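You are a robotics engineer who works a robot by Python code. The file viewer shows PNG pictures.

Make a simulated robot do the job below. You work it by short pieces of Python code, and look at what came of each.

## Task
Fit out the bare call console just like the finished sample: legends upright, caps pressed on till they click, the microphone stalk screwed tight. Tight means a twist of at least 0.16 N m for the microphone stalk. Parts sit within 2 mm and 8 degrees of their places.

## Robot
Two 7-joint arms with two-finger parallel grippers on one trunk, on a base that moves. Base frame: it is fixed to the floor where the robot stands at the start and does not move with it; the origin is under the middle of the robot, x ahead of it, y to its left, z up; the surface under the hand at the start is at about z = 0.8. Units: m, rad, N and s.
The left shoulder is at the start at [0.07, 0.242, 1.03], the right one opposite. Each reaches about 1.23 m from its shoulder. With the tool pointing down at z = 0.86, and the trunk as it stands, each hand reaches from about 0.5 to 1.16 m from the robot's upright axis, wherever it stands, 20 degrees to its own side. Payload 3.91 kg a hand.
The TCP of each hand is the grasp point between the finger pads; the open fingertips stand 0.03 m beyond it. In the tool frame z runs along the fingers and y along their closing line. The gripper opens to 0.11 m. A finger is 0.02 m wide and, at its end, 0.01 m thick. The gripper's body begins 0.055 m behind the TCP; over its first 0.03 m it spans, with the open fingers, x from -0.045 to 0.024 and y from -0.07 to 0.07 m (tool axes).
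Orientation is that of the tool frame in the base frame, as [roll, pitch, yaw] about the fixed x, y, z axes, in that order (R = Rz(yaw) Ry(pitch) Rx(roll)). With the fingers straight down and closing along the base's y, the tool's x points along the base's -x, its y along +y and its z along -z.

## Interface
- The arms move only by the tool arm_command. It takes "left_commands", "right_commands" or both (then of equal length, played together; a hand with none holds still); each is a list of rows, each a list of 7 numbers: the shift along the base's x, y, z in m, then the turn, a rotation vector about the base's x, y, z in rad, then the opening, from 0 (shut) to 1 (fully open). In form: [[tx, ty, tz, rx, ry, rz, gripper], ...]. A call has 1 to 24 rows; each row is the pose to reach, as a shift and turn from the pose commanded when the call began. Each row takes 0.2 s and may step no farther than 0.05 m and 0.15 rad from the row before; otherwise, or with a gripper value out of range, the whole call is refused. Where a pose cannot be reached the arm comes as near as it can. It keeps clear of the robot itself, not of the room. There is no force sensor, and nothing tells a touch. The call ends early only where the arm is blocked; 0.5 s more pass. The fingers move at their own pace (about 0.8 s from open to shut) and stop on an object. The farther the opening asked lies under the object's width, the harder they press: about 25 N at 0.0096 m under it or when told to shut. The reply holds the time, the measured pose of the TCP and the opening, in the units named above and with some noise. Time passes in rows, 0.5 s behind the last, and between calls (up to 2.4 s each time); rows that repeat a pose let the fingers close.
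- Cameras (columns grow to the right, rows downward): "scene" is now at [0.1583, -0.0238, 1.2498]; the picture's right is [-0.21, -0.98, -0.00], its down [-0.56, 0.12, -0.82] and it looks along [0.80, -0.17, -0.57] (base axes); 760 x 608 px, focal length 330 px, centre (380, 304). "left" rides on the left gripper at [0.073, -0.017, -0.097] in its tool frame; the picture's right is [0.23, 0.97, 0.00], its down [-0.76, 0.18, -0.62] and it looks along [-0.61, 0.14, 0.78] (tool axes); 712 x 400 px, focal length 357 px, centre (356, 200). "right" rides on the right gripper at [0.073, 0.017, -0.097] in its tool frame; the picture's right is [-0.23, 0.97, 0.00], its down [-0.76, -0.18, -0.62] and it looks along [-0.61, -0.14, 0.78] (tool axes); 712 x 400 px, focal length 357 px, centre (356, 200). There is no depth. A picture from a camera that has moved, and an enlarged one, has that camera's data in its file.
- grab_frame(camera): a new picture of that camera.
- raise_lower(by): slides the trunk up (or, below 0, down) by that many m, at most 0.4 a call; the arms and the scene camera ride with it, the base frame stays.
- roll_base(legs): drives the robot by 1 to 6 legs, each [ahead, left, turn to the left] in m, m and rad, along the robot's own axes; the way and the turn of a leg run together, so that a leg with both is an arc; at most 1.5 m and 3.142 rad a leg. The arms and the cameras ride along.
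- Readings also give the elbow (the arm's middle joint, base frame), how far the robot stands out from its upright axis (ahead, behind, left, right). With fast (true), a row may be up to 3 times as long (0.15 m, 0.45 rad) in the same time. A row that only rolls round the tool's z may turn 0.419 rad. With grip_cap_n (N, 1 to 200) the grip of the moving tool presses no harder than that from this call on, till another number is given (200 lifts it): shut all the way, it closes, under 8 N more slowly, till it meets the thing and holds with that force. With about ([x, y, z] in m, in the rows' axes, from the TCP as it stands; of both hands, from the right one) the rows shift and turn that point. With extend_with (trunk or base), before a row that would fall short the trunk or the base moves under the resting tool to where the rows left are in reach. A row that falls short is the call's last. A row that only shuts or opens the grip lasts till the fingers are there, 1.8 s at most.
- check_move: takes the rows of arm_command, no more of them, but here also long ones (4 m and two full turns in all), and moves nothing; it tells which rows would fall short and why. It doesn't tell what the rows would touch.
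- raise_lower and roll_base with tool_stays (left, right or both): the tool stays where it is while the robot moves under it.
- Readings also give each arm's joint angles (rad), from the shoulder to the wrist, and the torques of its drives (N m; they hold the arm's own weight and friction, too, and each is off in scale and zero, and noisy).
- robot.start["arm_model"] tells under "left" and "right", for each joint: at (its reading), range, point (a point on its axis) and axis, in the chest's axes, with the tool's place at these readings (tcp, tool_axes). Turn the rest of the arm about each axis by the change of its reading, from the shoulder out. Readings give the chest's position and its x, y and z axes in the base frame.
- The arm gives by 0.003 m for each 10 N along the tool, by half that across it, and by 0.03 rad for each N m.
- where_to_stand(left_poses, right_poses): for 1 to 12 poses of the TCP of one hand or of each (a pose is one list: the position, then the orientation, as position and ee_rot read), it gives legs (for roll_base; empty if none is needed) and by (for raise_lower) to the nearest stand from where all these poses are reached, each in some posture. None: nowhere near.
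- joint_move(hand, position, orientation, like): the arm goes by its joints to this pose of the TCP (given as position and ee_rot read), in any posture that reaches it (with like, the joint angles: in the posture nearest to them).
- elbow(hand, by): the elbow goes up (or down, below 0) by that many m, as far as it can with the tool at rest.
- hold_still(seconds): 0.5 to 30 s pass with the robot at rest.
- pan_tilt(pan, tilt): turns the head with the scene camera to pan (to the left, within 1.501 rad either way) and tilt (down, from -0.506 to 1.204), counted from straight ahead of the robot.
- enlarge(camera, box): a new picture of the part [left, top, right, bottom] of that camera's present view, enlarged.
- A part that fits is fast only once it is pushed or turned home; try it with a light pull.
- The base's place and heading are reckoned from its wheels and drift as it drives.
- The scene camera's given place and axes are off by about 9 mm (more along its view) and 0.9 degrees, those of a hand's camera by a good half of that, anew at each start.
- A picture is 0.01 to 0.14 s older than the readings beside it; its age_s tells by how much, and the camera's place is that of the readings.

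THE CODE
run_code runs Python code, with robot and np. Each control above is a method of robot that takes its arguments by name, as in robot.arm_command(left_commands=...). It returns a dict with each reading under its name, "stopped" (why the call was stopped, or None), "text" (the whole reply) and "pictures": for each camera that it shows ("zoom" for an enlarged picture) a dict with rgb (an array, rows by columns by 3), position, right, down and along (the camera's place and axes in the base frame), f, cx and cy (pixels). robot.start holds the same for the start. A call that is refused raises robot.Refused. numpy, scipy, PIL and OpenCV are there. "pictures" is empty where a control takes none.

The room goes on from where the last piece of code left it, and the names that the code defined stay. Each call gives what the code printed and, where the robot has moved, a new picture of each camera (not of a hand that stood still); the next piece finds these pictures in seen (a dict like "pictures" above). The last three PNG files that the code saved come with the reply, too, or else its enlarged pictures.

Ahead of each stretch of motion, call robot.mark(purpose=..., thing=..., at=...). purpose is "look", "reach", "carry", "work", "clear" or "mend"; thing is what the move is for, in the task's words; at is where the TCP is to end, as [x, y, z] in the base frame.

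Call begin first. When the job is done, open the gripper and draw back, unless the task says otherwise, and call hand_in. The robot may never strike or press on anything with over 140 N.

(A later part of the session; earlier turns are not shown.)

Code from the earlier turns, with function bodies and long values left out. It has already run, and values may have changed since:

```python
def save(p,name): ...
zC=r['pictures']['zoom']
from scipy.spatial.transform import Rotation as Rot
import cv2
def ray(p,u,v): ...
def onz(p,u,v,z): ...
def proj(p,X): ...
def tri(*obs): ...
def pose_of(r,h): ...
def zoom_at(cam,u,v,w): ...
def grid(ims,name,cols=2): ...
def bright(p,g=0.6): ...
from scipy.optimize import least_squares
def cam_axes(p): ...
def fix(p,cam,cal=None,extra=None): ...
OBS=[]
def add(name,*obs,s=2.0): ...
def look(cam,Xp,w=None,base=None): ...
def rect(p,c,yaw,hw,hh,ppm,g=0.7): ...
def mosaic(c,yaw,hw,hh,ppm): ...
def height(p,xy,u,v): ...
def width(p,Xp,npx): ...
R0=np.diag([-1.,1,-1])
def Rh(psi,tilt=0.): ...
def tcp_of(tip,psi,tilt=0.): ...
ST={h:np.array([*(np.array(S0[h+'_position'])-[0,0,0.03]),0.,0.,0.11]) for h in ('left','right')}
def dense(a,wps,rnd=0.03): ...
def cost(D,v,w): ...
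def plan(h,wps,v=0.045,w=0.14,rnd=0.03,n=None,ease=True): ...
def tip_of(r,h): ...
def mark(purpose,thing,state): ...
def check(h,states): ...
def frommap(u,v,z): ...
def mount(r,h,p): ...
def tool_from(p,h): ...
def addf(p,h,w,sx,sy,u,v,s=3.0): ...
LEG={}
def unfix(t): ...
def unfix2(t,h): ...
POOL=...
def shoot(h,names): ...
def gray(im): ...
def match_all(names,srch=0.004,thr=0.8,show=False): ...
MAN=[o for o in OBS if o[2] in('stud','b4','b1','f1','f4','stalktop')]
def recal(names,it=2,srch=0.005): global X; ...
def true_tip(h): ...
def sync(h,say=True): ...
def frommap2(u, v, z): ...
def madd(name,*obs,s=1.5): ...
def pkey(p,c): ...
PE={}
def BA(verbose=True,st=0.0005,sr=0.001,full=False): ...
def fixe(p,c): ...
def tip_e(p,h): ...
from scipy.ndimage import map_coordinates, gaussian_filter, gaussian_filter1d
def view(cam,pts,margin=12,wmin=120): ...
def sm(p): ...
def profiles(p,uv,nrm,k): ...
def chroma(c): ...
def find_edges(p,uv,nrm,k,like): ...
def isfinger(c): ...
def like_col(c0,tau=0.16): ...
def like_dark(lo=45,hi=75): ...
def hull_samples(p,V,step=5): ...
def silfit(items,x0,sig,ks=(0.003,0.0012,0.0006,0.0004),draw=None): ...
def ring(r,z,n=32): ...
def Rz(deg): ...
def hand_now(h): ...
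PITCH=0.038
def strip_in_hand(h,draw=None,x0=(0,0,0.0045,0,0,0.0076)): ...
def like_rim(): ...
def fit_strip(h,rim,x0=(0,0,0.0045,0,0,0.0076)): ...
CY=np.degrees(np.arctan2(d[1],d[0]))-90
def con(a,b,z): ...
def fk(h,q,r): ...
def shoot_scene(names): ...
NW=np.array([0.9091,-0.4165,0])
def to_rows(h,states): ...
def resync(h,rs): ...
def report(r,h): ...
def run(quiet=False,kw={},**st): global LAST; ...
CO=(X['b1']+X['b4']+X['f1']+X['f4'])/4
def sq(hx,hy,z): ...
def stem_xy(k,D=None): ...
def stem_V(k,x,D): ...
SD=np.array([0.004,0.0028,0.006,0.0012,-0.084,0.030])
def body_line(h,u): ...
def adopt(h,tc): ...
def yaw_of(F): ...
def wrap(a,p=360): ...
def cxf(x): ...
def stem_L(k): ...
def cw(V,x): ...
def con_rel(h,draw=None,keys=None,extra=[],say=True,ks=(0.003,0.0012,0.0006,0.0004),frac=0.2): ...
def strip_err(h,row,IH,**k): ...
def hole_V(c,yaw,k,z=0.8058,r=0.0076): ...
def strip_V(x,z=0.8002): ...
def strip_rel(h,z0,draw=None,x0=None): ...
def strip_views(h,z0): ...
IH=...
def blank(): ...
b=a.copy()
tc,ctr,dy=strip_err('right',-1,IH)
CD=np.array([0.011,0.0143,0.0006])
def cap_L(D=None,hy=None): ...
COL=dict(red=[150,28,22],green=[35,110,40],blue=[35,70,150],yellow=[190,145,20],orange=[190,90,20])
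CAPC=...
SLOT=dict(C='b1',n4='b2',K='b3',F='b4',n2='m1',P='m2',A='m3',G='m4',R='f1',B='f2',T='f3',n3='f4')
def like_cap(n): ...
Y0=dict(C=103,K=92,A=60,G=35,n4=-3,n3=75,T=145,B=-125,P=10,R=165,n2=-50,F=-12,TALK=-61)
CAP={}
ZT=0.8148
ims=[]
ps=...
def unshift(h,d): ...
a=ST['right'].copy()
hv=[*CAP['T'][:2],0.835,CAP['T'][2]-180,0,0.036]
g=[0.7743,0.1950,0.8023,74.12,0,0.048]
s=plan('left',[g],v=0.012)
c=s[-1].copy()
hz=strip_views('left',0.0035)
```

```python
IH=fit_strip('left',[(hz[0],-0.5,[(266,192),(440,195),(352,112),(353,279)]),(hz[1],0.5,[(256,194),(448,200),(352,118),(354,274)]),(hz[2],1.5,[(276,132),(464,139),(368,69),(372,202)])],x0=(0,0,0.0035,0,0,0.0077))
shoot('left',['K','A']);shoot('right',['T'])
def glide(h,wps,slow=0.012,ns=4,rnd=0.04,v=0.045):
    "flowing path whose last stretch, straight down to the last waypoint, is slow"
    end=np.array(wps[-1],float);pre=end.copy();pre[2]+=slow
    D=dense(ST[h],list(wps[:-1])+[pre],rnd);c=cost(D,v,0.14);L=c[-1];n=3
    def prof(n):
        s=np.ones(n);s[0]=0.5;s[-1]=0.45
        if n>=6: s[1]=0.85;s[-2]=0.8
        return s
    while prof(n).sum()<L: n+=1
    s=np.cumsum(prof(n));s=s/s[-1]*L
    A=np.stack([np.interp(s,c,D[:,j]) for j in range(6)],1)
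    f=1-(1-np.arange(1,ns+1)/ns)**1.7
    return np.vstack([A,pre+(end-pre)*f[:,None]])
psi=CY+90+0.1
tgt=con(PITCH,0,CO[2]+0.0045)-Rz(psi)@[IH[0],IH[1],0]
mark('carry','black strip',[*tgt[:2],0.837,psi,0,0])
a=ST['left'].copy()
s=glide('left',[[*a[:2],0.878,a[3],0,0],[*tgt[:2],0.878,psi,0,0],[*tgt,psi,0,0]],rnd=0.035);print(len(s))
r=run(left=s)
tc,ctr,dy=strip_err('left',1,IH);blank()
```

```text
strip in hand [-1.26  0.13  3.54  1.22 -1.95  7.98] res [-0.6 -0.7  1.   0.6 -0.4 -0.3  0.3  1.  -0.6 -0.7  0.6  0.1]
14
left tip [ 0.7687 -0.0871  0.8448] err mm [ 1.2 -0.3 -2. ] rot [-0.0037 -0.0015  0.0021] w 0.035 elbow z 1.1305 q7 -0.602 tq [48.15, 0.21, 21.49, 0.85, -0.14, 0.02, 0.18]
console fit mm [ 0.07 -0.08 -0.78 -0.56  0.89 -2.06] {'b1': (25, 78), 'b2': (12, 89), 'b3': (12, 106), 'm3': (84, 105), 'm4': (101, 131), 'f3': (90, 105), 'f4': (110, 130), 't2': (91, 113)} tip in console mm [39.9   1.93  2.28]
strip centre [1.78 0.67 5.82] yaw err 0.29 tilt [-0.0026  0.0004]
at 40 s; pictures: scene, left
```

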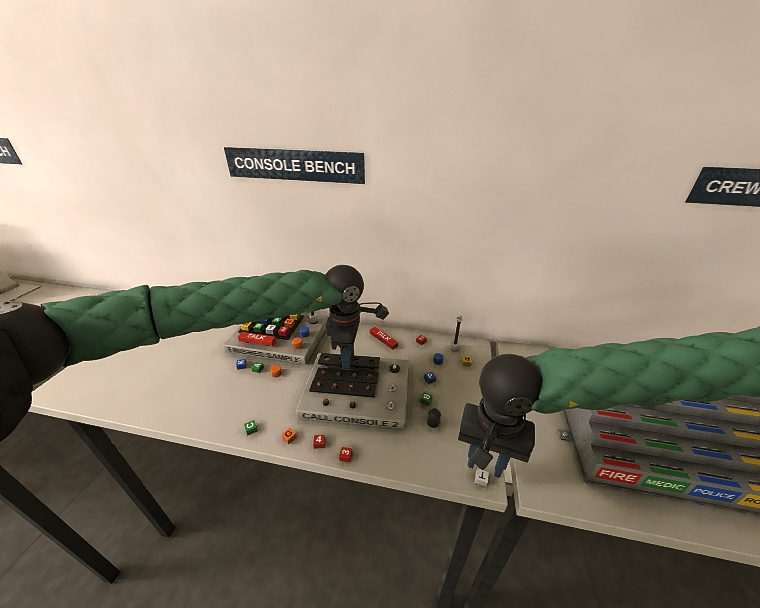

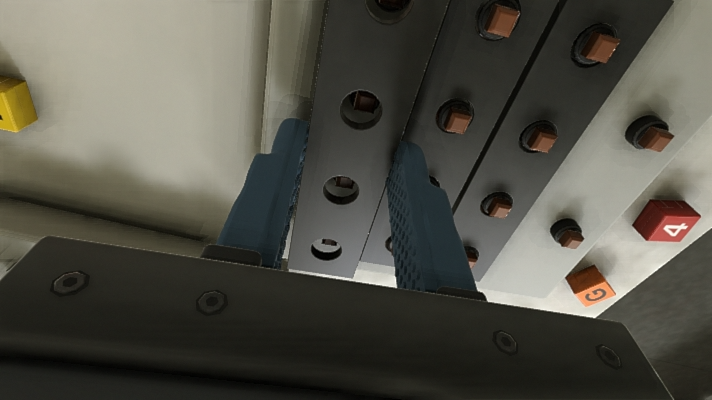

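```python
pz=view('left',cw(stem_L('f2'),np.zeros(6)),15);u,v=proj(pz,cw(stem_L('f2'),np.zeros(6))[-4:].mean(0)).astype(int);print(sm(pz)[v,u],sm(pz)[v-30,u])
def nudge(h,err,dy,dz,gain=0.85,v=0.004,lat_dz=0.0):
    "take out a measured sideways error (console axes), then go dz straight down"
    a=ST[h].copy();a[:2]-=gain*(Rz(CY)@[err[0],err[1],0])[:2];a[3]-=dy;a[2]+=lat_dz;b=a.copy();b[2]=ST[h][2]+dz
    n=max(1,int(np.ceil(abs(b[2]-a[2])/v)))
    return np.vstack([a]+[a+(b-a)*k/n for k in range(1,n+1)])
r=run(left=nudge('left',ctr,dy,-0.0032-tc[2]))
tc,ctr,dy=strip_err('left',1,IH)
hz=strip_views('left',0.0035);grid([bright(p,0.45) for p in hz[:2]],'a.png')
```

```text
[136.0756 105.1765  87.0098] [123.3318  88.3354  68.4138]
left tip [ 0.7676 -0.0873  0.8384] err mm [ 1.6 -0.4 -3. ] rot [-0.003   0.0004 -0.0009] w 0.035 elbow z 1.1301 q7 -0.609 tq [48.69, 1.74, 21.94, 1.18, -0.18, 0.13, 0.2]
console fit mm [ 0.29  1.41 -0.02 -0.7   0.43 -3.55] {'b1': (31, 79), 'b2': (49, 91), 'b3': (59, 110), 'm3': (82, 107), 'm4': (104, 136), 'f2': (70, 91), 'f3': (91, 108), 'f4': (102, 139), 't1': (72, 89), 't2': (97, 118)} tip in console mm [37.51  2.02 -3.27]
strip centre [-0.62  0.76  0.27] yaw err -0.22 tilt [-0.0019  0.0028]
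at 41 s; pictures: scene, left, a.png
```

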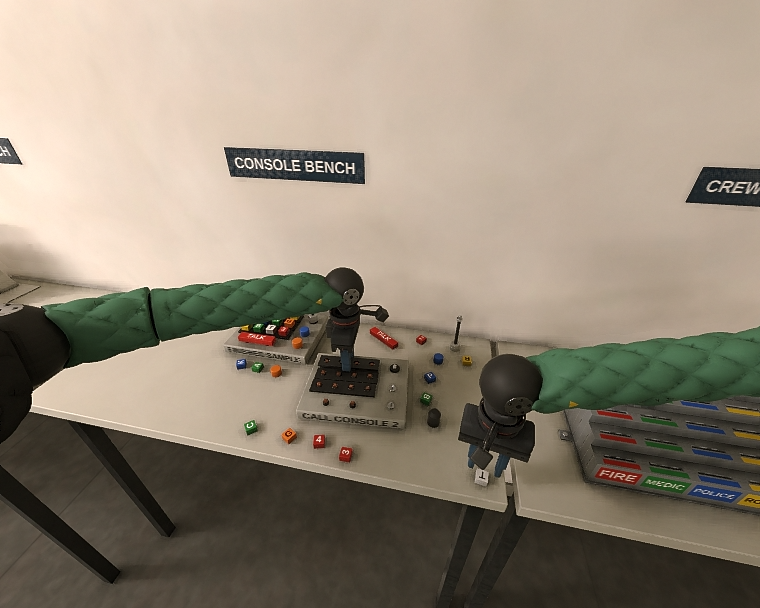

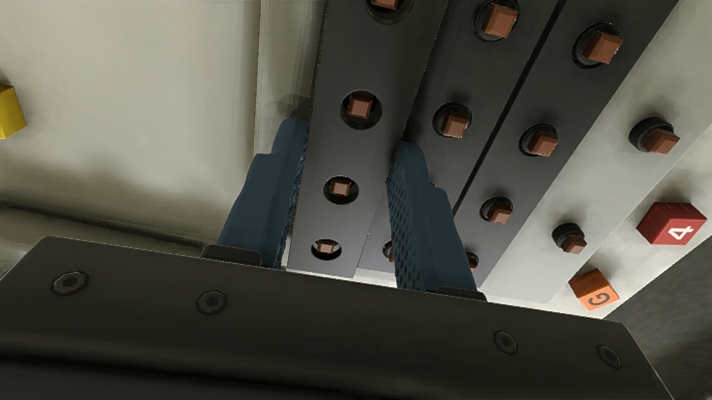

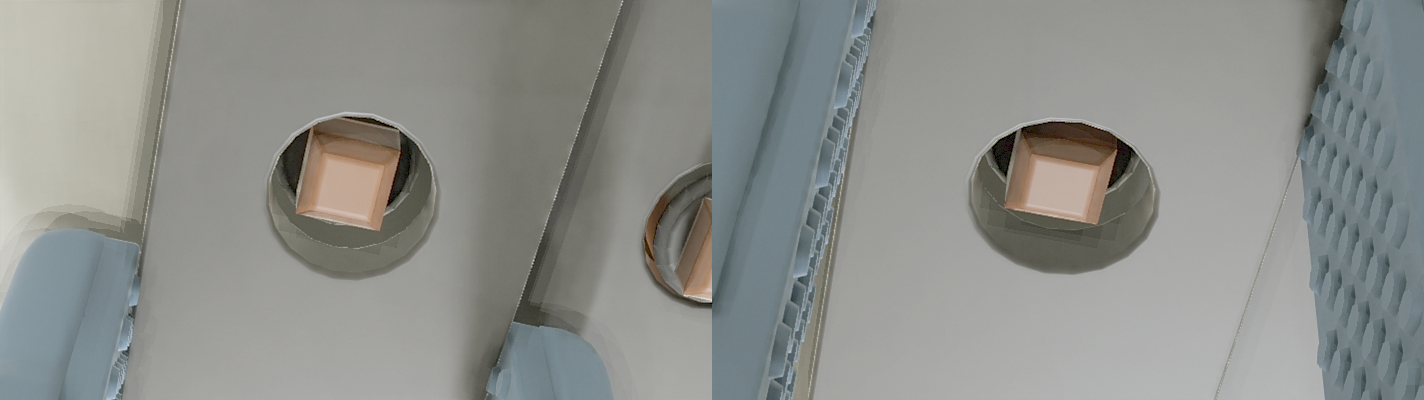

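```python
r=run(left=nudge('left',ctr,dy*0.5,-0.0059-tc[2],gain=0.9,v=0.002))
tc,ctr,dy=strip_err('left',1,IH)
if np.hypot(*ctr[:2])<0.0008:
    c=ST['left'].copy();c[5]=0.042;mark('clear','black strip',c);r=run(left=[c])
hz=strip_views('left',0.0035);ps=view('scene',[con(-0.083,0.03,0.84),con(0.038,-0.057,0.84),con(-0.038,0.057,0.84)])
grid([bright(p,0.45) for p in hz[:2]]+[bright(ps)[100:500]],'a.png')
```

```text
left tip [ 0.7673 -0.0884  0.8363] err mm [ 1.  -0.7 -2.4] rot [-0.0011 -0.0002 -0.0029] w 0.035 elbow z 1.1275 q7 -0.609 tq [48.98, 0.75, 21.92, 1.17, -0.12, -0.1, 0.16]
console fit mm [ 1.69  0.08 -1.16 -1.27  2.18 -3.51] {'b1': (50, 79), 'b2': (86, 92), 'b3': (58, 110), 'm3': (82, 107), 'm4': (113, 136), 'f3': (94, 109), 'f4': (118, 139), 't2': (97, 118)} tip in console mm [38.14  0.88 -4.85]
strip centre [ 0.01 -0.37 -1.31] yaw err -0.2 tilt [-0.0014  0.0028]
left tip [ 0.7674 -0.0894  0.8378] err mm [ 1.2 -1.7 -0.9] rot [-0.0004  0.0018 -0.0029] w 0.0419 elbow z 1.1269 q7 -0.609 tq [47.69, 1.1, 21.76, 1.18, -0.14, 0.02, 0.15]
at 43 s; pictures: scene, left, a.png
```

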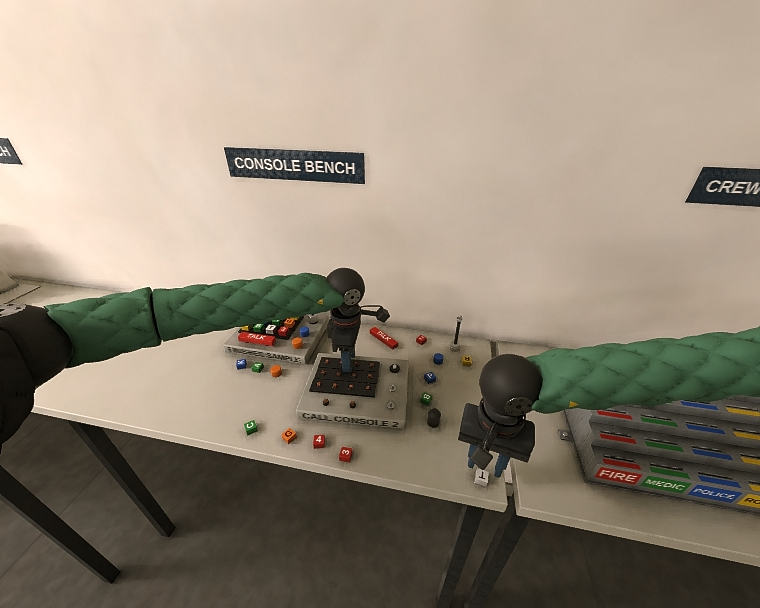

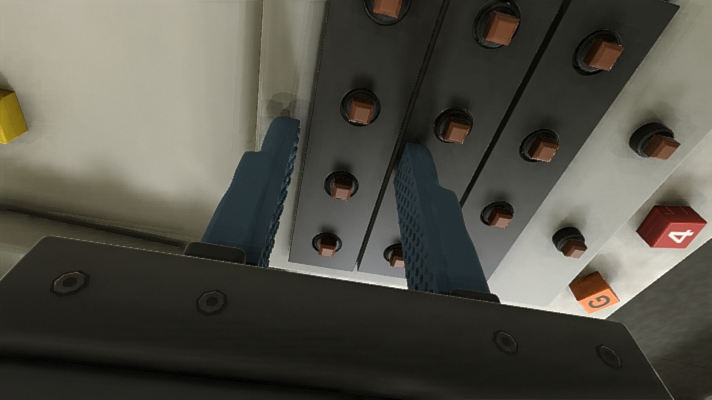

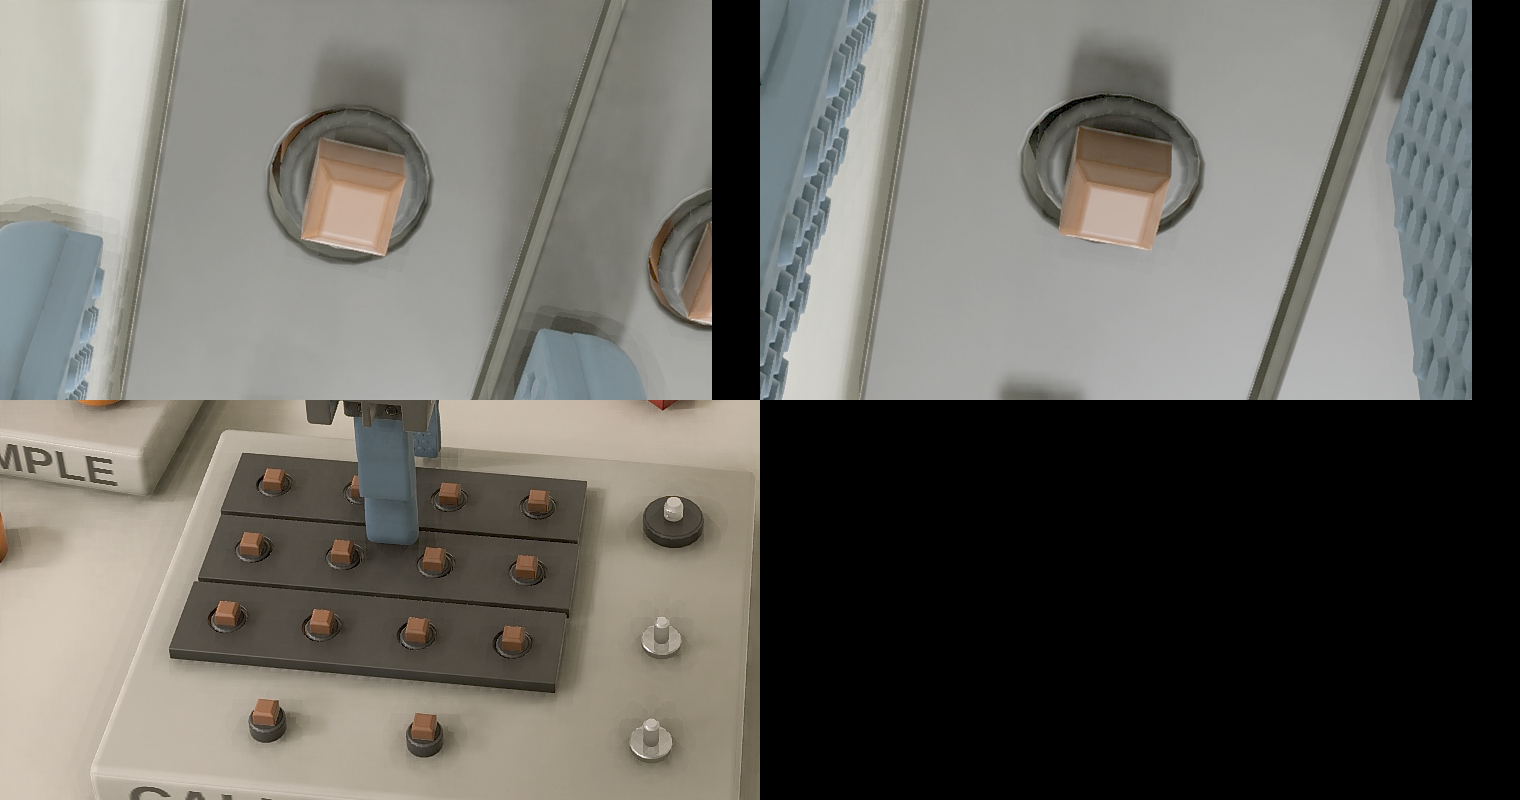

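```python
def scene_cap(n_,x0=None,draw=None):
    hy=0.05 if n_=='TALK' else None
    vf=lambda x: cap_L(None,hy)@Rz(np.degrees(x[2])).T+[x[0],x[1],ZT]
    x0=np.array([*LEG[n_][:2],np.radians(Y0[n_])]);ps=view('scene',vf(x0))
    x,q=silfit([(ps,vf,like_cap(n_))],x0,[.004,.004,.3],ks=(0.003,0.002,0.0012,0.001),draw=draw)
    CAP[n_]=np.array([x[0],x[1],np.degrees(x[2])]);print(n_,CAP[n_],q,'wall',round(0.96-NW[:2]@x[:2],3));return ps
dr=[];pk=scene_cap('K',draw=dr);pF=scene_cap('F',draw=dr);grid(dr,'a.png')
```

```text
K [  0.8493   0.1856 107.7011] [(8, 44)] wall 0.265
F [  0.9344  -0.1095 -12.    ] [(0, 35)] wall 0.065
at 43 s; pictures: a.png
```

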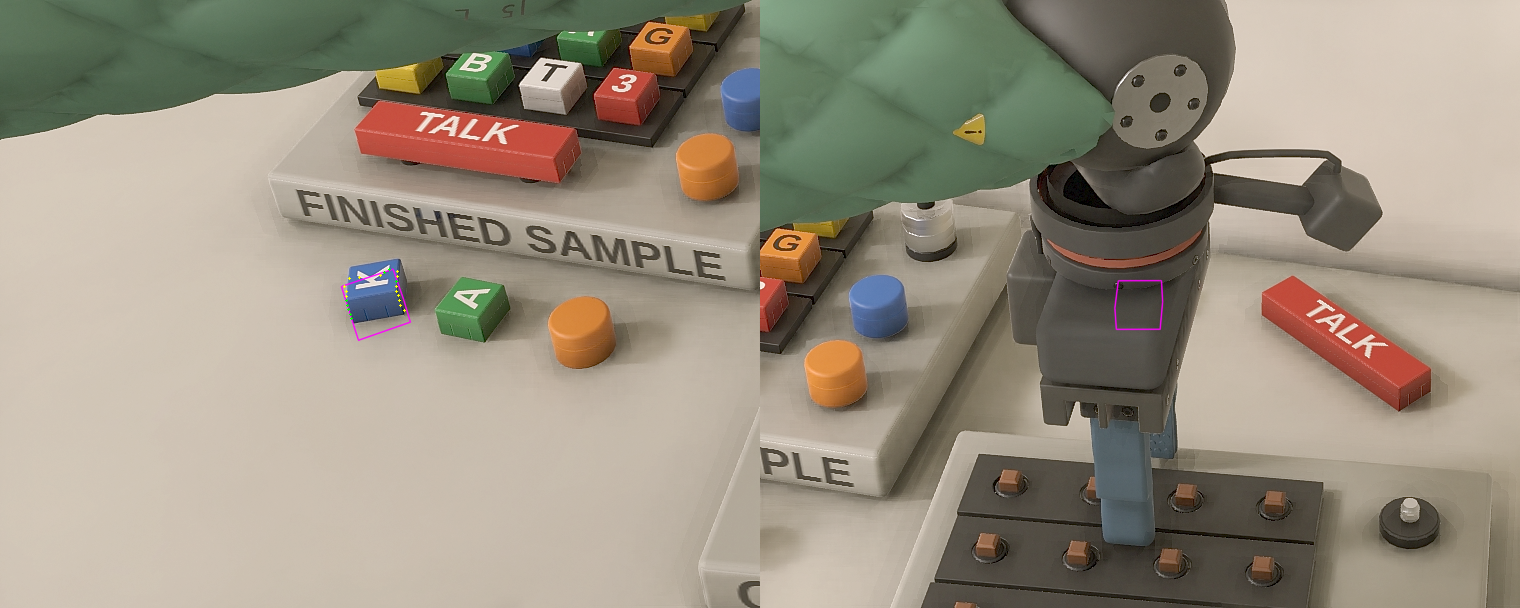

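```python
def fit_cap_pic(n_,ps,xy,yaw,draw=None):
    vf=lambda x: cap_L()@Rz(np.degrees(x[2])).T+[x[0],x[1],ZT]
    x,q=silfit([(ps,vf,like_cap(n_))],[*xy[:2],np.radians(yaw)],[.004,.004,.3],ks=(0.003,0.002,0.0012,0.001),draw=draw)
    CAP[n_]=np.array([x[0],x[1],np.degrees(x[2])]);print(n_,CAP[n_],q,'wall',round(0.96-NW[:2]@x[:2],3))
dr=[];fit_cap_pic('K',pk,onz(pk,378,274,ZT),93,dr)
pF=fixe(zC,'scene');fit_cap_pic('F',pF,onz(pF,360,64,ZT),-12,dr)
e1,e2=onz(pk,278,217,0.8003),onz(pk,750,288,0.8003);d=(e2-e1)/np.linalg.norm(e2-e1);ns=np.array([-d[1],d[0],0]);print(e1,e2,np.degrees(np.arctan2(ns[1],ns[0])))
KN={'orange':onz(pk,582,315,0.8165)};print(KN)
for k,p in (('K',CAP['K']),('A',CAP['A']),('orange',KN['orange'])): print(k,'to sample front',ns[:2]@(e1[:2]-p[:2]))
grid([dr[0][220:380,300:640],dr[1][20:180,200:540],rect(pF,[*CAP['F'][:2],ZT],np.radians(CAP['F'][2]),0.02,0.02,4000)[0],rect(pk,[*CAP['K'][:2],ZT],np.radians(CAP['K'][2]),0.02,0.02,4000)[0]],'a.png')
```

```text
K [ 0.8582  0.186  93.3978] [(36, 45)] wall 0.257
F [  0.9412  -0.1105 -18.7053] [(26, 32)] wall 0.058
[0.9281 0.2401 0.8003] [0.8319 0.0244 0.8003] -24.02510490586724
{'orange': array([0.8131, 0.0946, 0.8165])}
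K to sample front 0.04180035912016797
A to sample front 0.04394574538235504
orange to sample front 0.04575240147244362
at 43 s; pictures: a.png
```

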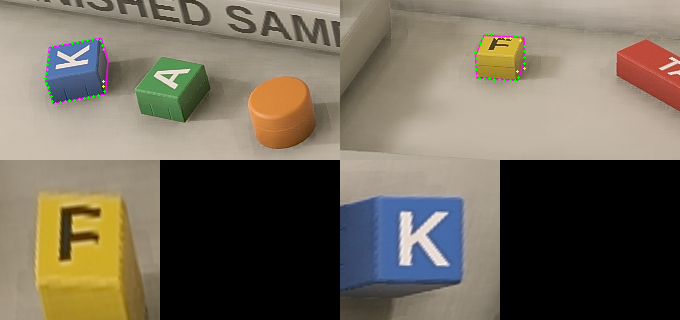

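```python
def obj_fit(h,L,like,c0,R0_,sig,draw=None,ks=(0.003,0.0015,0.0008,0.0005),keep=None,say=True):
    "fit a convex model near pose (c0,R0_); returns its pose in the world of this reading"
    def vf(x): return L@(Rot.from_rotvec(x[3:6]).as_matrix()@R0_).T+c0+x[:3]
    p=view(h,vf(np.zeros(6)),14);it=(p,vf,like) if keep is None else (p,vf,like,False,keep)
    x,q=silfit([it],np.zeros(6),sig,ks=ks,draw=draw)
    if say: print('  fit d',np.round(x[:3]*1e3,2),'rot deg',np.round(np.degrees(x[3:]),2),q)
    return c0+x[:3],Rot.from_rotvec(x[3:6]).as_matrix()@R0_,q[0]
def to_hover(h,name,psi,z=0.826,tilt=0.,open_=0.036,zc=0.882,xy=None,via=[],lift=None):
    a=ST[h].copy();xy=CAP[name][:2] if xy is None else xy;hv=[*xy,z,psi,tilt,open_]
    mark('reach',THING(name),[*xy,0.805,psi,tilt,0])
    s=glide(h,[[*a[:2],lift or zc,*a[3:]]]+via+[[*xy,zc-0.015,psi,tilt,open_],hv],slow=0.008,ns=3)
    return run(**{h:s})
def THING(n): return {'n4':'4 cap','n3':'3 cap','n2':'2 cap','orange':'orange knob','blue':'blue knob','stalk':'microphone stalk','head':'microphone head'}.get(n,n+' cap')
def see_cap(h,name,draw=None):
    t,F=hand_now(h);L=cap_L(None,0.05 if name=='TALK' else None)
    c,R,q=obj_fit(h,L,like_cap(name),np.array([*CAP[name][:2],ZT]),Rz(CAP[name][2]),[.003,.003,.0007,.002,.002,.1],draw)
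    dy=wrap(yaw_of(R)-yaw_of(F),90);print(name,'top minus tip mm',np.round((c-t)*1e3,2),'yaw diff',round(dy,2),'tip',t,'ST err',np.round((t-ST[h][:3])*1e3,1));return c-t,dy,q
r=to_hover('left','K',93.4)
dr=[];d,dy,q=see_cap('left','K',dr);grid(dr,'a.png',1)
```

```text
left tip [0.8577 0.1869 0.8259] err mm [-0.5  0.9 -0.1] rot [ 0.002  -0.0005 -0.0025] w 0.036 elbow z 1.1342 q7 -0.614 tq [47.13, 4.98, 21.33, 1.18, -0.14, -0.03, 0.17]
  fit d [-1.17  1.78 -4.56] rot deg [ 0.    0.05 -0.63] [(96, 174)]
K top minus tip mm [ -0.96   1.49 -14.75] yaw diff -0.71 tip [0.858  0.1863 0.825 ] ST err [-0.2  0.3 -1. ]
at 46 s; pictures: scene, left, a.png
```

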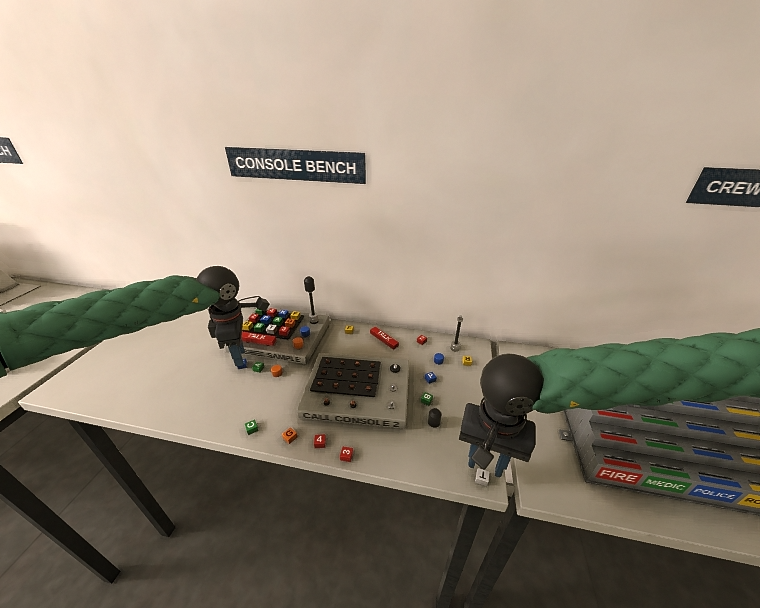

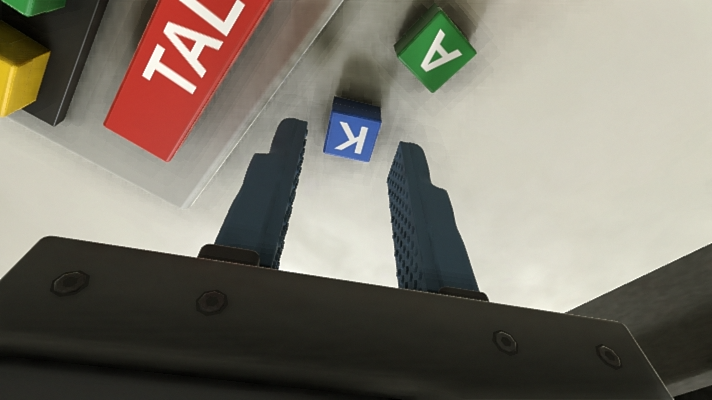

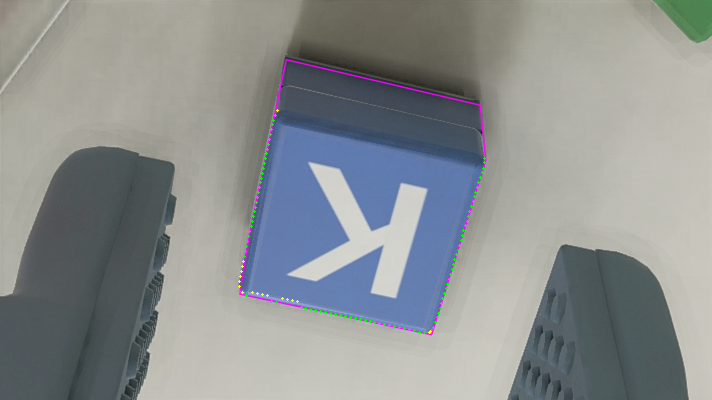

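```python
for n_ in CAP: LEG[n_]=np.array([*CAP[n_][:2],ZT])
shoot('left',['K','A','sTALK'])
OBS[:]=MAN+match_all(list(LEG),0.004,thr=0.9);X=BA(True,0.0007,0.001)
ZT=float(np.mean([X[k][2] for k in ('K','A','P','R')]));print('ZT',ZT,[k for k in X if k in CAP])
items=[];names=['A','n4','n3','R','K']
for i,n_ in enumerate(names):
    seen_k=set()
    for p,c in POOL[::-1]:
        if c=='scene' or pkey(p,c) not in PE or pkey(p,c) in seen_k: continue
        q=fixe(p,c);V=cap_L()@Rz(CAP[n_][2]).T+LEG[n_]
        if ((V-q['position'])@q['along']).min()<0.05: continue
        uv=proj(q,V)
        if uv.min()>8 and uv[:,0].max()<704 and uv[:,1].max()<392:
            seen_k.add(pkey(p,c));items.append((q,lambda x,i=i:cap_L(x[:3])@Rz(np.degrees(x[5+3*i])).T+[x[3+3*i],x[4+3*i],ZT],like_cap(n_)))
x0=np.r_[CD,np.concatenate([[*CAP[n_][:2],np.radians(CAP[n_][2])] for n_ in names])];dr=[]
x,q=silfit(items,x0,[.001,.001,.0005]+[.003,.003,.1]*5,draw=dr);print(x[:3]*1e3,q)
grid([cv2.resize(d,(474,266)) for d in dr],'a.png',3)
```

```text
scene [ 0.0027 -0.002  -0.0002  0.0166  0.012   0.0012] [0.0011 0.001  0.0007 0.0015 0.0015 0.0008]
left [ 0.0041  0.0002 -0.0016  0.0042 -0.0104 -0.0014] [0.0003 0.0004 0.0006 0.002  0.0019 0.0012]
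right [ 0.0009  0.0018 -0.007   0.0026  0.0067 -0.0008] [0.0003 0.0004 0.0006 0.0025 0.0015 0.001 ]
finger [0.0097 0.0008 0.03  ] rms 0.26446816700532694 0.5501192080545669 cost 30.30634486680492
left [0.5656 0.041  1.2049] [ 0.29 -0.53  0.48 -0.54 -0.03  0.45]
left [0.7175 0.0997 1.075 ] [-1.03  0.58  0.37  0.32  0.21 -0.04]
left [0.7708 0.1209 0.9278] [ 0.15 -0.58  0.29 -0.11 -0.07  0.07]
left [0.7708 0.1222 0.966 ] [-0.05 -0.85 -0.47 -0.31  0.12 -0.27]
left [0.8793 0.1139 0.9517] [ 0.11  0.51  0.4   0.19 -0.01 -0.06]
right [ 0.3956 -0.2356  0.9647] [-0.11  0.01 -0.04  0.01  0.04 -0.01]
right [ 0.5558 -0.2853  0.9672] [-0.14  0.75 -0.92  0.22  0.34  0.18]
right [ 0.5569 -0.2821  0.9288] [-0.8  -0.57 -0.72 -0.16  0.28 -0.05]
right [ 0.5606 -0.2998  1.0552] [ 0.69  0.29 -0.07  0.25 -0.39  0.04]
right [ 0.6125 -0.4383  1.1469] [ 0.26 -0.27  0.12 -0.22 -0.07 -0.12]
right [ 0.6296 -0.1701  1.0099] [ 0.    0.33 -0.06  0.13  0.03  0.17]
right [ 0.7723 -0.0132  0.9936] [ 0.34  0.5   0.63 -0.04 -0.27 -0.24]
scene [ 0.1581 -0.022   1.2519] [ 0.07 -0.16  0.    0.15 -0.19 -0.49]
scene [ 0.1583 -0.0238  1.2498] [ 0.07 -0.06 -0.11  0.05  0.16 -0.05]
scene [ 0.1606 -0.0214  1.4226] [-0.06  0.01 -0.04  0.01  0.06 -0.08]
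worst [('stud', 'left', [-0.4, 1.3]), ('f1', 'left', [-1.0, 0.1]), ('st3b', 'scene', [-0.0, -0.8]), ('b4', 'left', [-0.8, 0.4])]
{'K': [0.857, 0.1854, 0.8152], 'P': [0.7045, -0.2823, 0.8153], 'b1': [0.7849, -0.0342, 0.8425], 'sR': [0.9639, 0.1757, 0.8518], 'st1a': [0.8118, 0.2626, 0.8062], 'st3a': [0.6759, -0.3793, 0.8062], 'stud': [0.7313, -0.1964, 0.8437]}
ZT 0.8152322146271491 ['A', 'B', 'C', 'F', 'G', 'K', 'P', 'R', 'T', 'TALK', 'n3', 'n4']
[10.6931 15.1187  0.7346] [(106, 160), (36, 36), (175, 182), (0, 124), (110, 121), (35, 48), (172, 258), (58, 139), (30, 35)]
at 46 s; pictures: a.png
```

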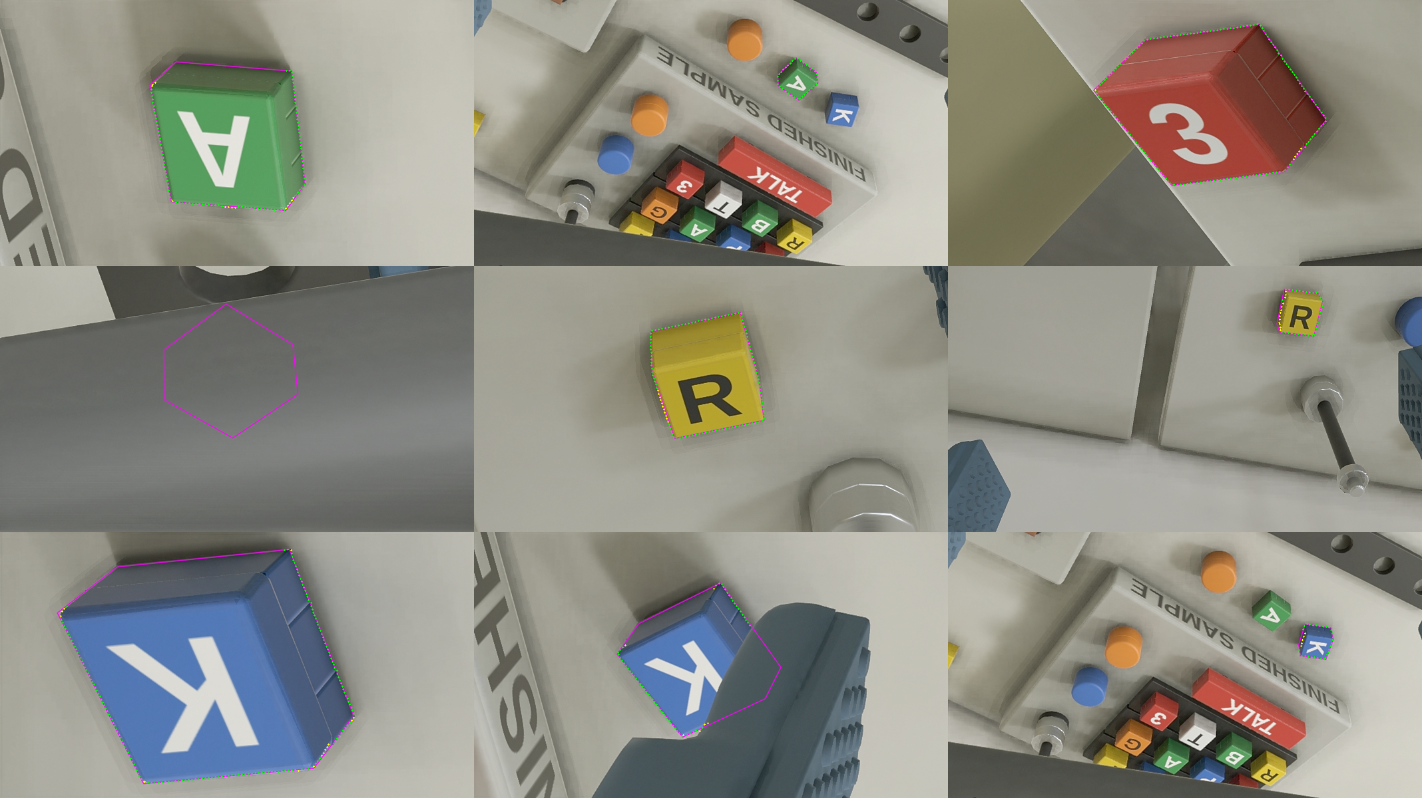

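```python
CD=np.array([0.0107,0.015,0.0007]);HELD={}
def grasp(h,name,d,dy,depth=0.0095,open_=None,v=0.009):
    a=ST[h].copy();g=a.copy();g[:3]+=d-[0,0,depth];g[3]+=dy
    if open_: g[5]=open_
    m=g.copy();m[2]=a[2]+0.6*(g[2]-a[2]);m[5]=g[5]
    s=plan(h,[m,g],v=v,rnd=0.004);c=s[-1].copy();c[5]=0
    return run(**{h:np.vstack([s,c])})
def in_hand(h,name,c0,R0_,draw=None,sz=0.0006,L=None,like=None):
    "pose of the held part in the hand frame, from a guess in that frame"
    t,F=hand_now(h);L=cap_L(None,0.05 if name=='TALK' else None) if L is None else L
    c,R,q=obj_fit(h,L,like or like_cap(name),t+F@c0,F@R0_,[.002,.002,sz,.003,.003,.01],draw,ks=(0.002,0.001,0.0006,0.0004))
    HELD[h]=dict(name=name,c=F.T@(c-t),R=F.T@R);print(name,'in hand mm',np.round(HELD[h]['c']*1e3,2),'yaw',round(yaw_of(HELD[h]['R']),2),'tip',t);return q
dr=[];d,dy,q=see_cap('left','K',dr)
r=grasp('left','K',d,dy)
in_hand('left','K',np.array([0,0,0.0095]),Rz(0),dr);grid(dr,'a.png')
```

```text
fit d [-0.65 -0.37 -0.87] rot deg [-0.    0.05 -0.59] [(98, 178)]
K top minus tip mm [ -0.45  -0.67 -10.63] yaw diff -0.67 tip [0.858  0.1863 0.825 ] ST err [-0.2  0.3 -1. ]
left tip [0.8579 0.1847 0.8046] err mm [ 0.2 -0.6 -1.3] rot [ 0.0049  0.0018 -0.0048] w 0.0212 elbow z 1.1229 q7 -0.635 tq [46.3, 5.76, 21.2, 0.05, -0.18, -0.02, 0.17]
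  fit d [-1.    1.89 -0.71] rot deg [ 0.01 -0.06 -1.8 ] [(59, 181)]
K in hand mm [1.92 0.92 8.78] yaw -1.8 tip [0.8579 0.1852 0.8054]
at 47 s; pictures: scene, left, a.png
```

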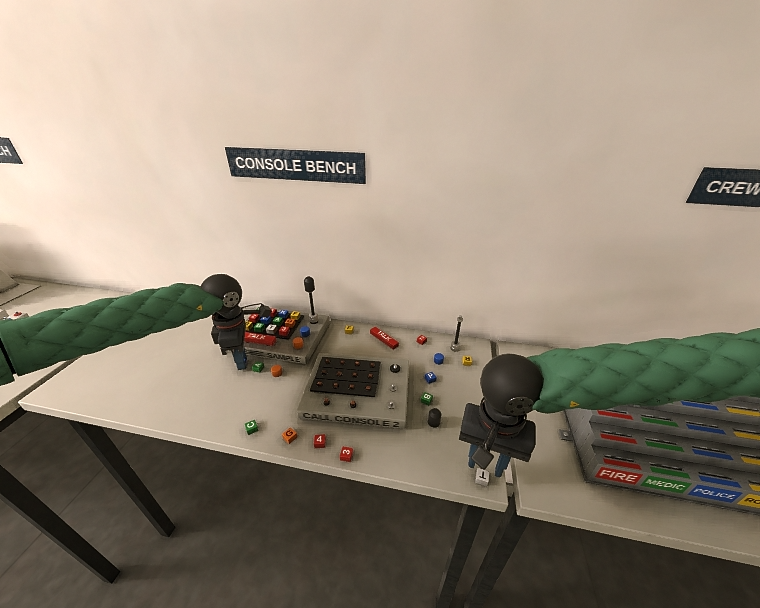

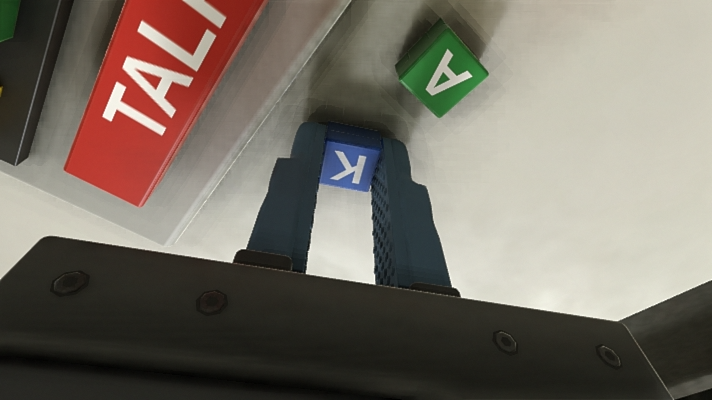

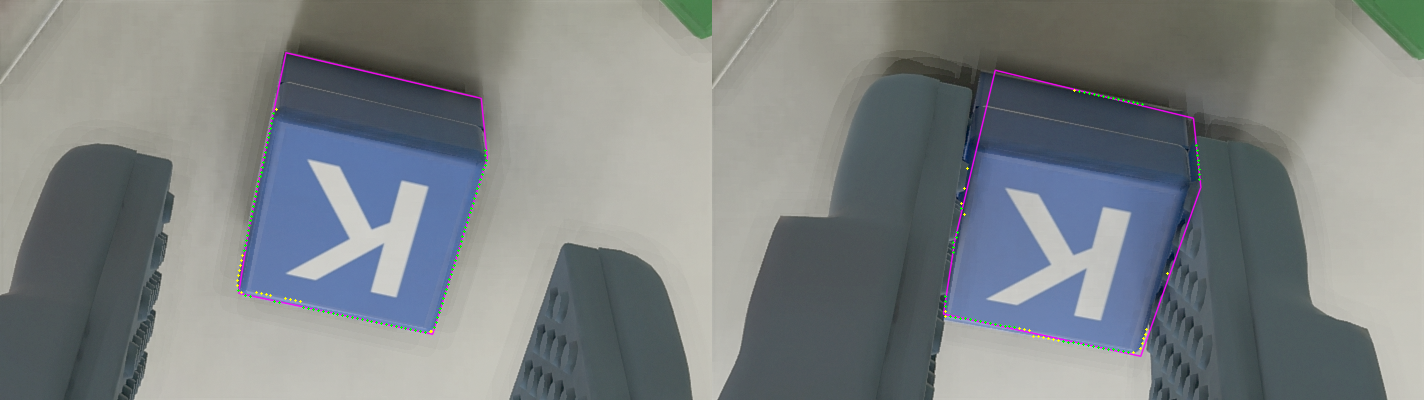

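```python
TPL={}
def lum(p):
    if 'lum' not in p: p['lum']=gaussian_filter(p['rgb'].astype(np.float32).mean(2),1.0)
    return p['lum']
def sample(G,uv): return map_coordinates(G,[uv[:,1]-0.5,uv[:,0]-0.5],order=1,mode='nearest')
def make_tpl(name,p,c,R,hx=0.0088,hy=0.0078):
    g=np.stack(np.meshgrid(np.arange(-hx,hx+1e-6,0.00015),np.arange(-hy,hy+1e-6,0.00015),[0.],indexing='ij'),-1)
    TPL[name]=(g[:,:,0],sample(lum(p),proj(p,g.reshape(-1,3)@R.T+c)).reshape(g.shape[:2]))
def tpl_fit(p,name,c0,R0_,sig,draw=None):
    g,T=TPL[name];G=g.reshape(-1,3);x=np.zeros(6);sig=np.array(sig,float)
    def pose(x): return c0+x[:3],Rot.from_rotvec(x[3:]).as_matrix()@R0_
    def img(x):
        c,R=pose(x);return sample(lum(p),proj(p,G@R.T+c)).reshape(T.shape)
    def nz(a,b): 
        a=gaussian_filter(a,b) if b else a;a=a-gaussian_filter(a,30);return ((a-a.mean())/(a.std()+1e-6))[::2,::2].ravel()
    for b in (10,4,1.2):
        Tn=nz(T,b);x=least_squares(lambda x:np.r_[(nz(img(x),b)-Tn)/(1.0 if b<2 else 3.0),x/sig],x,x_scale=sig,diff_step=None,jac='3-point').x
    ncc=float(np.mean(nz(img(x),1.2)*nz(T,1.2)));c,R=pose(x)
    if draw is not None:
        im=bright(p,0.6).copy();hy=0.05 if name=='TALK' else None
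        for V in (cap_L(None,hy)[4:8],):
            cv2.polylines(im,[np.round((proj(p,V@R.T+c)-0.5)*8).astype(np.int32)],True,(255,0,255),1,cv2.LINE_AA,3)
        draw.append(im)
    return c,R,ncc
def see_cap(h,name,draw=None,ks=(0.003,0.0015,0.0008,0.0005)):
    t,F=hand_now(h);L=cap_L(None,0.05 if name=='TALK' else None);c0=np.array([*CAP[name][:2],ZT]);R0_=Rz(CAP[name][2])
    vf=lambda x: L@(Rz(np.degrees(x[2]))@R0_).T+c0+[x[0],x[1],0]
    p=view(h,vf(np.zeros(3)),14);x,q=silfit([(p,vf,like_cap(name))],np.zeros(3),[.003,.003,.1],ks=ks,draw=draw)
    c=c0+[x[0],x[1],0];R=Rz(np.degrees(x[2]))@R0_;make_tpl(name,p,c,R,hy=0.022 if name=='TALK' else 0.0078);SEEN[name]=(p,c,R)
    dy=wrap(yaw_of(R)-yaw_of(F),90);print(name,'top minus tip mm',np.round((c-t)*1e3,2),'yaw diff',round(dy,2),q,'moved',np.round(x[:2]*1e3,1),'ST err',np.round((t-ST[h][:3])*1e3,1));return c-t,dy,q[0]
SEEN={}
def in_hand(h,name,draw=None,guess=None,sz=0.001,srot=0.004):
    t,F=hand_now(h)
    c0,R0_=(SEEN[name][1],SEEN[name][2]) if guess is None else (t+F@guess['c'],F@guess['R'])
    if guess is None:   # the pads have centred and squared it
        l=F.T@(c0-t);l[1]=0;c0=t+F@l;R0_=Rz(-wrap(yaw_of(R0_)-yaw_of(F),90))@R0_
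    p=view(h,cap_L(None,0.025 if name=='TALK' else None)@R0_.T+c0,14)
    c,R,ncc=tpl_fit(p,name,c0,R0_,[.003,.003,sz,srot,srot,.02],draw)
    HELD[h]=dict(name=name,c=F.T@(c-t),R=F.T@R)
    print(name,'in hand mm',np.round(HELD[h]['c']*1e3,2),'yaw',round(yaw_of(HELD[h]['R']),2),'up',np.round(R[:2,2],3),'ncc',round(ncc,3),'top z',round(c[2],4));return ncc
# pattern for K from the picture before the grip
pK=[fixe(p,c) for p,c in POOL if c=='left' and abs(p['position'][0]-0.8793)<1e-4]
pK=[p for p in pK if (np.abs(proj(p,LEG['K'])-[356,200])<60).all()][0]
vf=lambda x: cap_L()@Rz(np.degrees(x[2])).T+[x[0],x[1],ZT];dr=[]
x,q=silfit([(pK,vf,like_cap('K'))],[*LEG['K'][:2],np.radians(93)],[.003,.003,.1],draw=dr);print(x,q)
c=np.array([x[0],x[1],ZT]);R=Rz(np.degrees(x[2]));make_tpl('K',pK,c,R);SEEN['K']=(pK,c,R)
in_hand('left','K',dr);grid(dr,'a.png')
```

```text
[0.8577 0.1859 1.6221] [(146, 247)]
K in hand mm [ 1.22  0.04 10.17] yaw 0.46 up [-0.    -0.002] ncc 0.993 top z 0.8156
at 47 s; pictures: a.png
```

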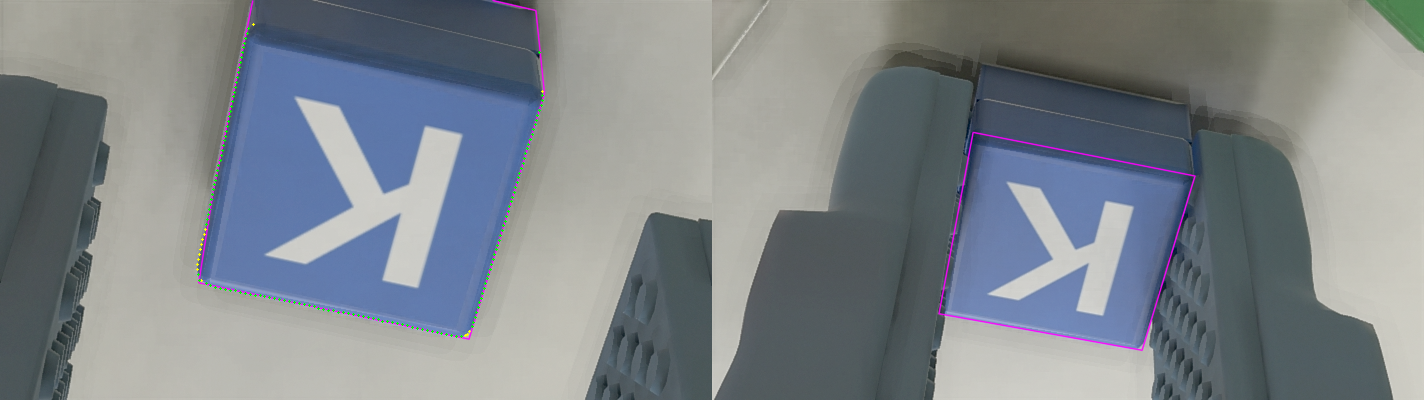

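```python
brown=like_col([118,76,54],0.17)
def slot_xy(name):
    if name=='TALK': return np.array([SD[4],0,0])
    return stem_xy(SLOT[name]) if name in SLOT else POST[name]
OFF={'left':np.array([0.0008,-0.0005,-0.0012]),'right':np.array([0.0003,-0.0003,0.0003])}  # measured minus commanded near the console
def carry(h,name,psi,top,tilt=0.,zc=0.885,via=[],lift=None,rnd=0.04,first=[]):
    a=ST[h].copy();F=Rh(psi,tilt)@R0
    tip=CO+Rz(CY)@(slot_xy(name)+[0,0,top])-F@HELD[h]['c']-OFF[h]
    mark('carry',THING(name),[*(tip-[0,0,0.009]),psi,tilt,0])
    s=glide(h,first+[[*(first[-1][:2] if first else a[:2]),lift or zc,*a[3:]]]+via+[[*tip[:2],max(zc,tip[2]+0.025),psi,tilt,0],[*tip,psi,tilt,0]],rnd=rnd)
    return run(**{h:s})
PLACED={}
def extras():
    return [(n,cap_L(None,0.05 if n=='TALK' else None)+v,like_cap(n)) for n,v in PLACED.items() if CAPC[n] not in('white',)]
def part_err(h,draw=None,track=True,use_caps=False,**k):
    name=HELD[h]['name']
    if track and name in TPL: in_hand(h,name,draw,guess=HELD[h],sz=0.002,srot=0.01)
    tc,Fc=con_rel(h,extra=extras() if use_caps else [],**k)
    e=tc+Fc@HELD[h]['c']-slot_xy(name);dy=wrap(yaw_of(Fc),90)
    print('==>',name,'off mm',np.round(e[:2]*1e3,2),'top',round(e[2]*1e3,2),'hand yaw',round(dy,2),'legend yaw',round(yaw_of(Fc@HELD[h]['R']),1),'tip-cmd',np.round((CO+Rz(CY)@tc-ST[h][:3])*1e3,1));return e,dy
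r=carry('left','K',CY+0.15,0.0175)
dr=[];e,dy=part_err('left',dr)
ps=view('scene',CO+Rz(CY)@slot_xy('K'));grid([dr[0],bright(ps)[100:500]],'a.png')
```

```text
left tip [ 0.7593 -0.1052  0.849 ] err mm [ 0.3 -0.1 -1.9] rot [ 0.0031 -0.0021 -0.0002] w 0.0212 elbow z 1.14 q7 -2.142 tq [48.41, 1.17, 21.92, 1.0, -0.11, 0.12, 0.2]
K in hand mm [1.47 0.08 9.82] yaw 0.36 up [-0.006 -0.002] ncc 0.973 top z 0.8594
console fit mm [ 0.91  0.15 -0.24 -2.32 -1.1  -1.86] {'b1': (90, 92), 'b2': (91, 92), 'b4': (98, 99), 'm1': (108, 110), 'm2': (107, 109), 'm3': (106, 111), 'm4': (119, 119)} tip in console mm [ 36.04 -17.97   7.39]
==> K off mm [-0.52  1.06] top 17.21 hand yaw 0.14 legend yaw 0.5 tip-cmd [ 0.4  0.8 -1.1]
at 52 s; pictures: scene, left, a.png
```

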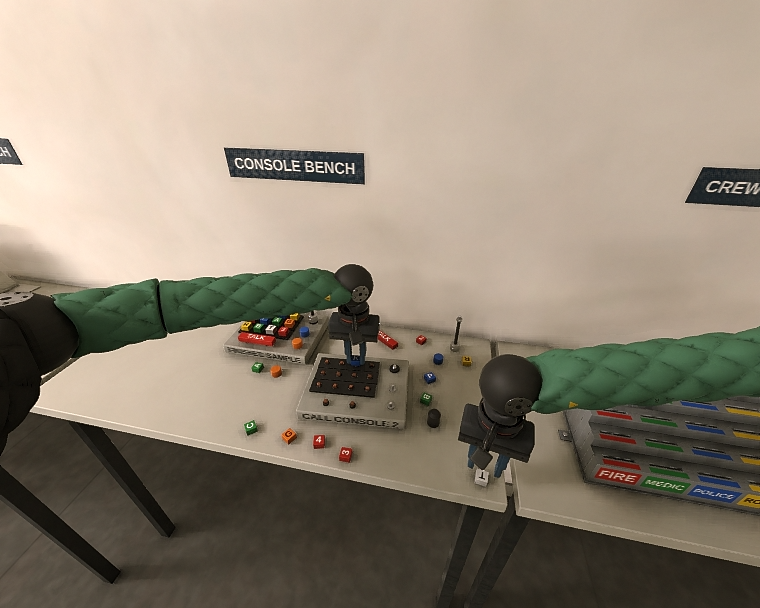

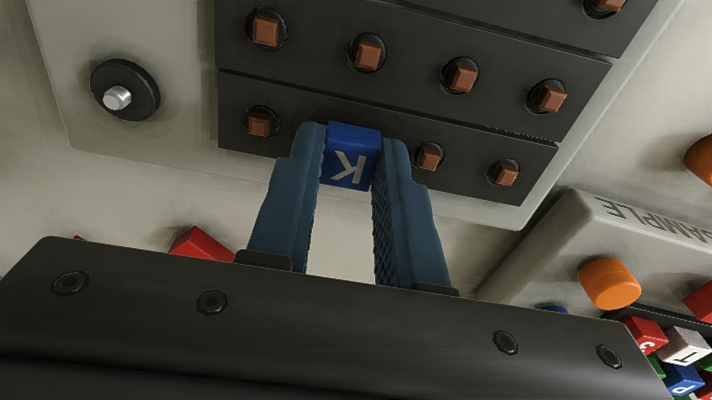

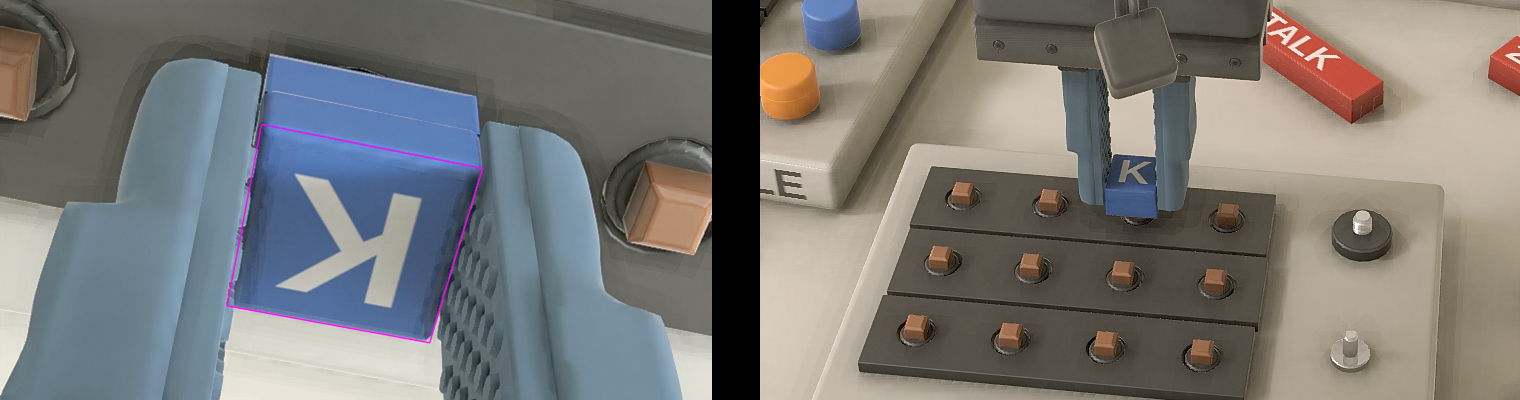

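```python
e[0]-=0.0001
mark('work','K cap',[*ST['left'][:2],ST['left'][2]-0.008,ST['left'][3],0,0])
r=run(left=nudge('left',e,0,0.0092-e[2],gain=0.9,v=0.003))
dr=[];e,dy=part_err('left',dr)
ps=view('scene',CO+Rz(CY)@slot_xy('K'));grid([dr[0],bright(ps)[100:500]],'a.png')
```

```text
left tip [ 0.7598 -0.106   0.8429] err mm [0.7 0.2 0. ] rot [ 0.0012 -0.0015 -0.0002] w 0.0212 elbow z 1.1379 q7 -2.145 tq [46.73, 2.49, 19.99, -0.06, -0.4, 0.22, 0.2]
K in hand mm [1.53 0.08 9.71] yaw 0.42 up [-0.007 -0.002] ncc 0.978 top z 0.8532
console fit mm [ 0.41 -0.44  0.44 -1.58 -1.25  0.58] {'b1': (92, 95), 'b2': (94, 94), 'b4': (103, 103), 'm1': (109, 114), 'm2': (110, 114), 'm3': (108, 116), 'm4': (125, 125)} tip in console mm [ 36.83 -18.53   0.64]
==> K off mm [0.34 0.52] top 10.36 hand yaw 0.14 legend yaw 0.6 tip-cmd [0.8 1.1 0.1]
at 53 s; pictures: scene, left, a.png
```

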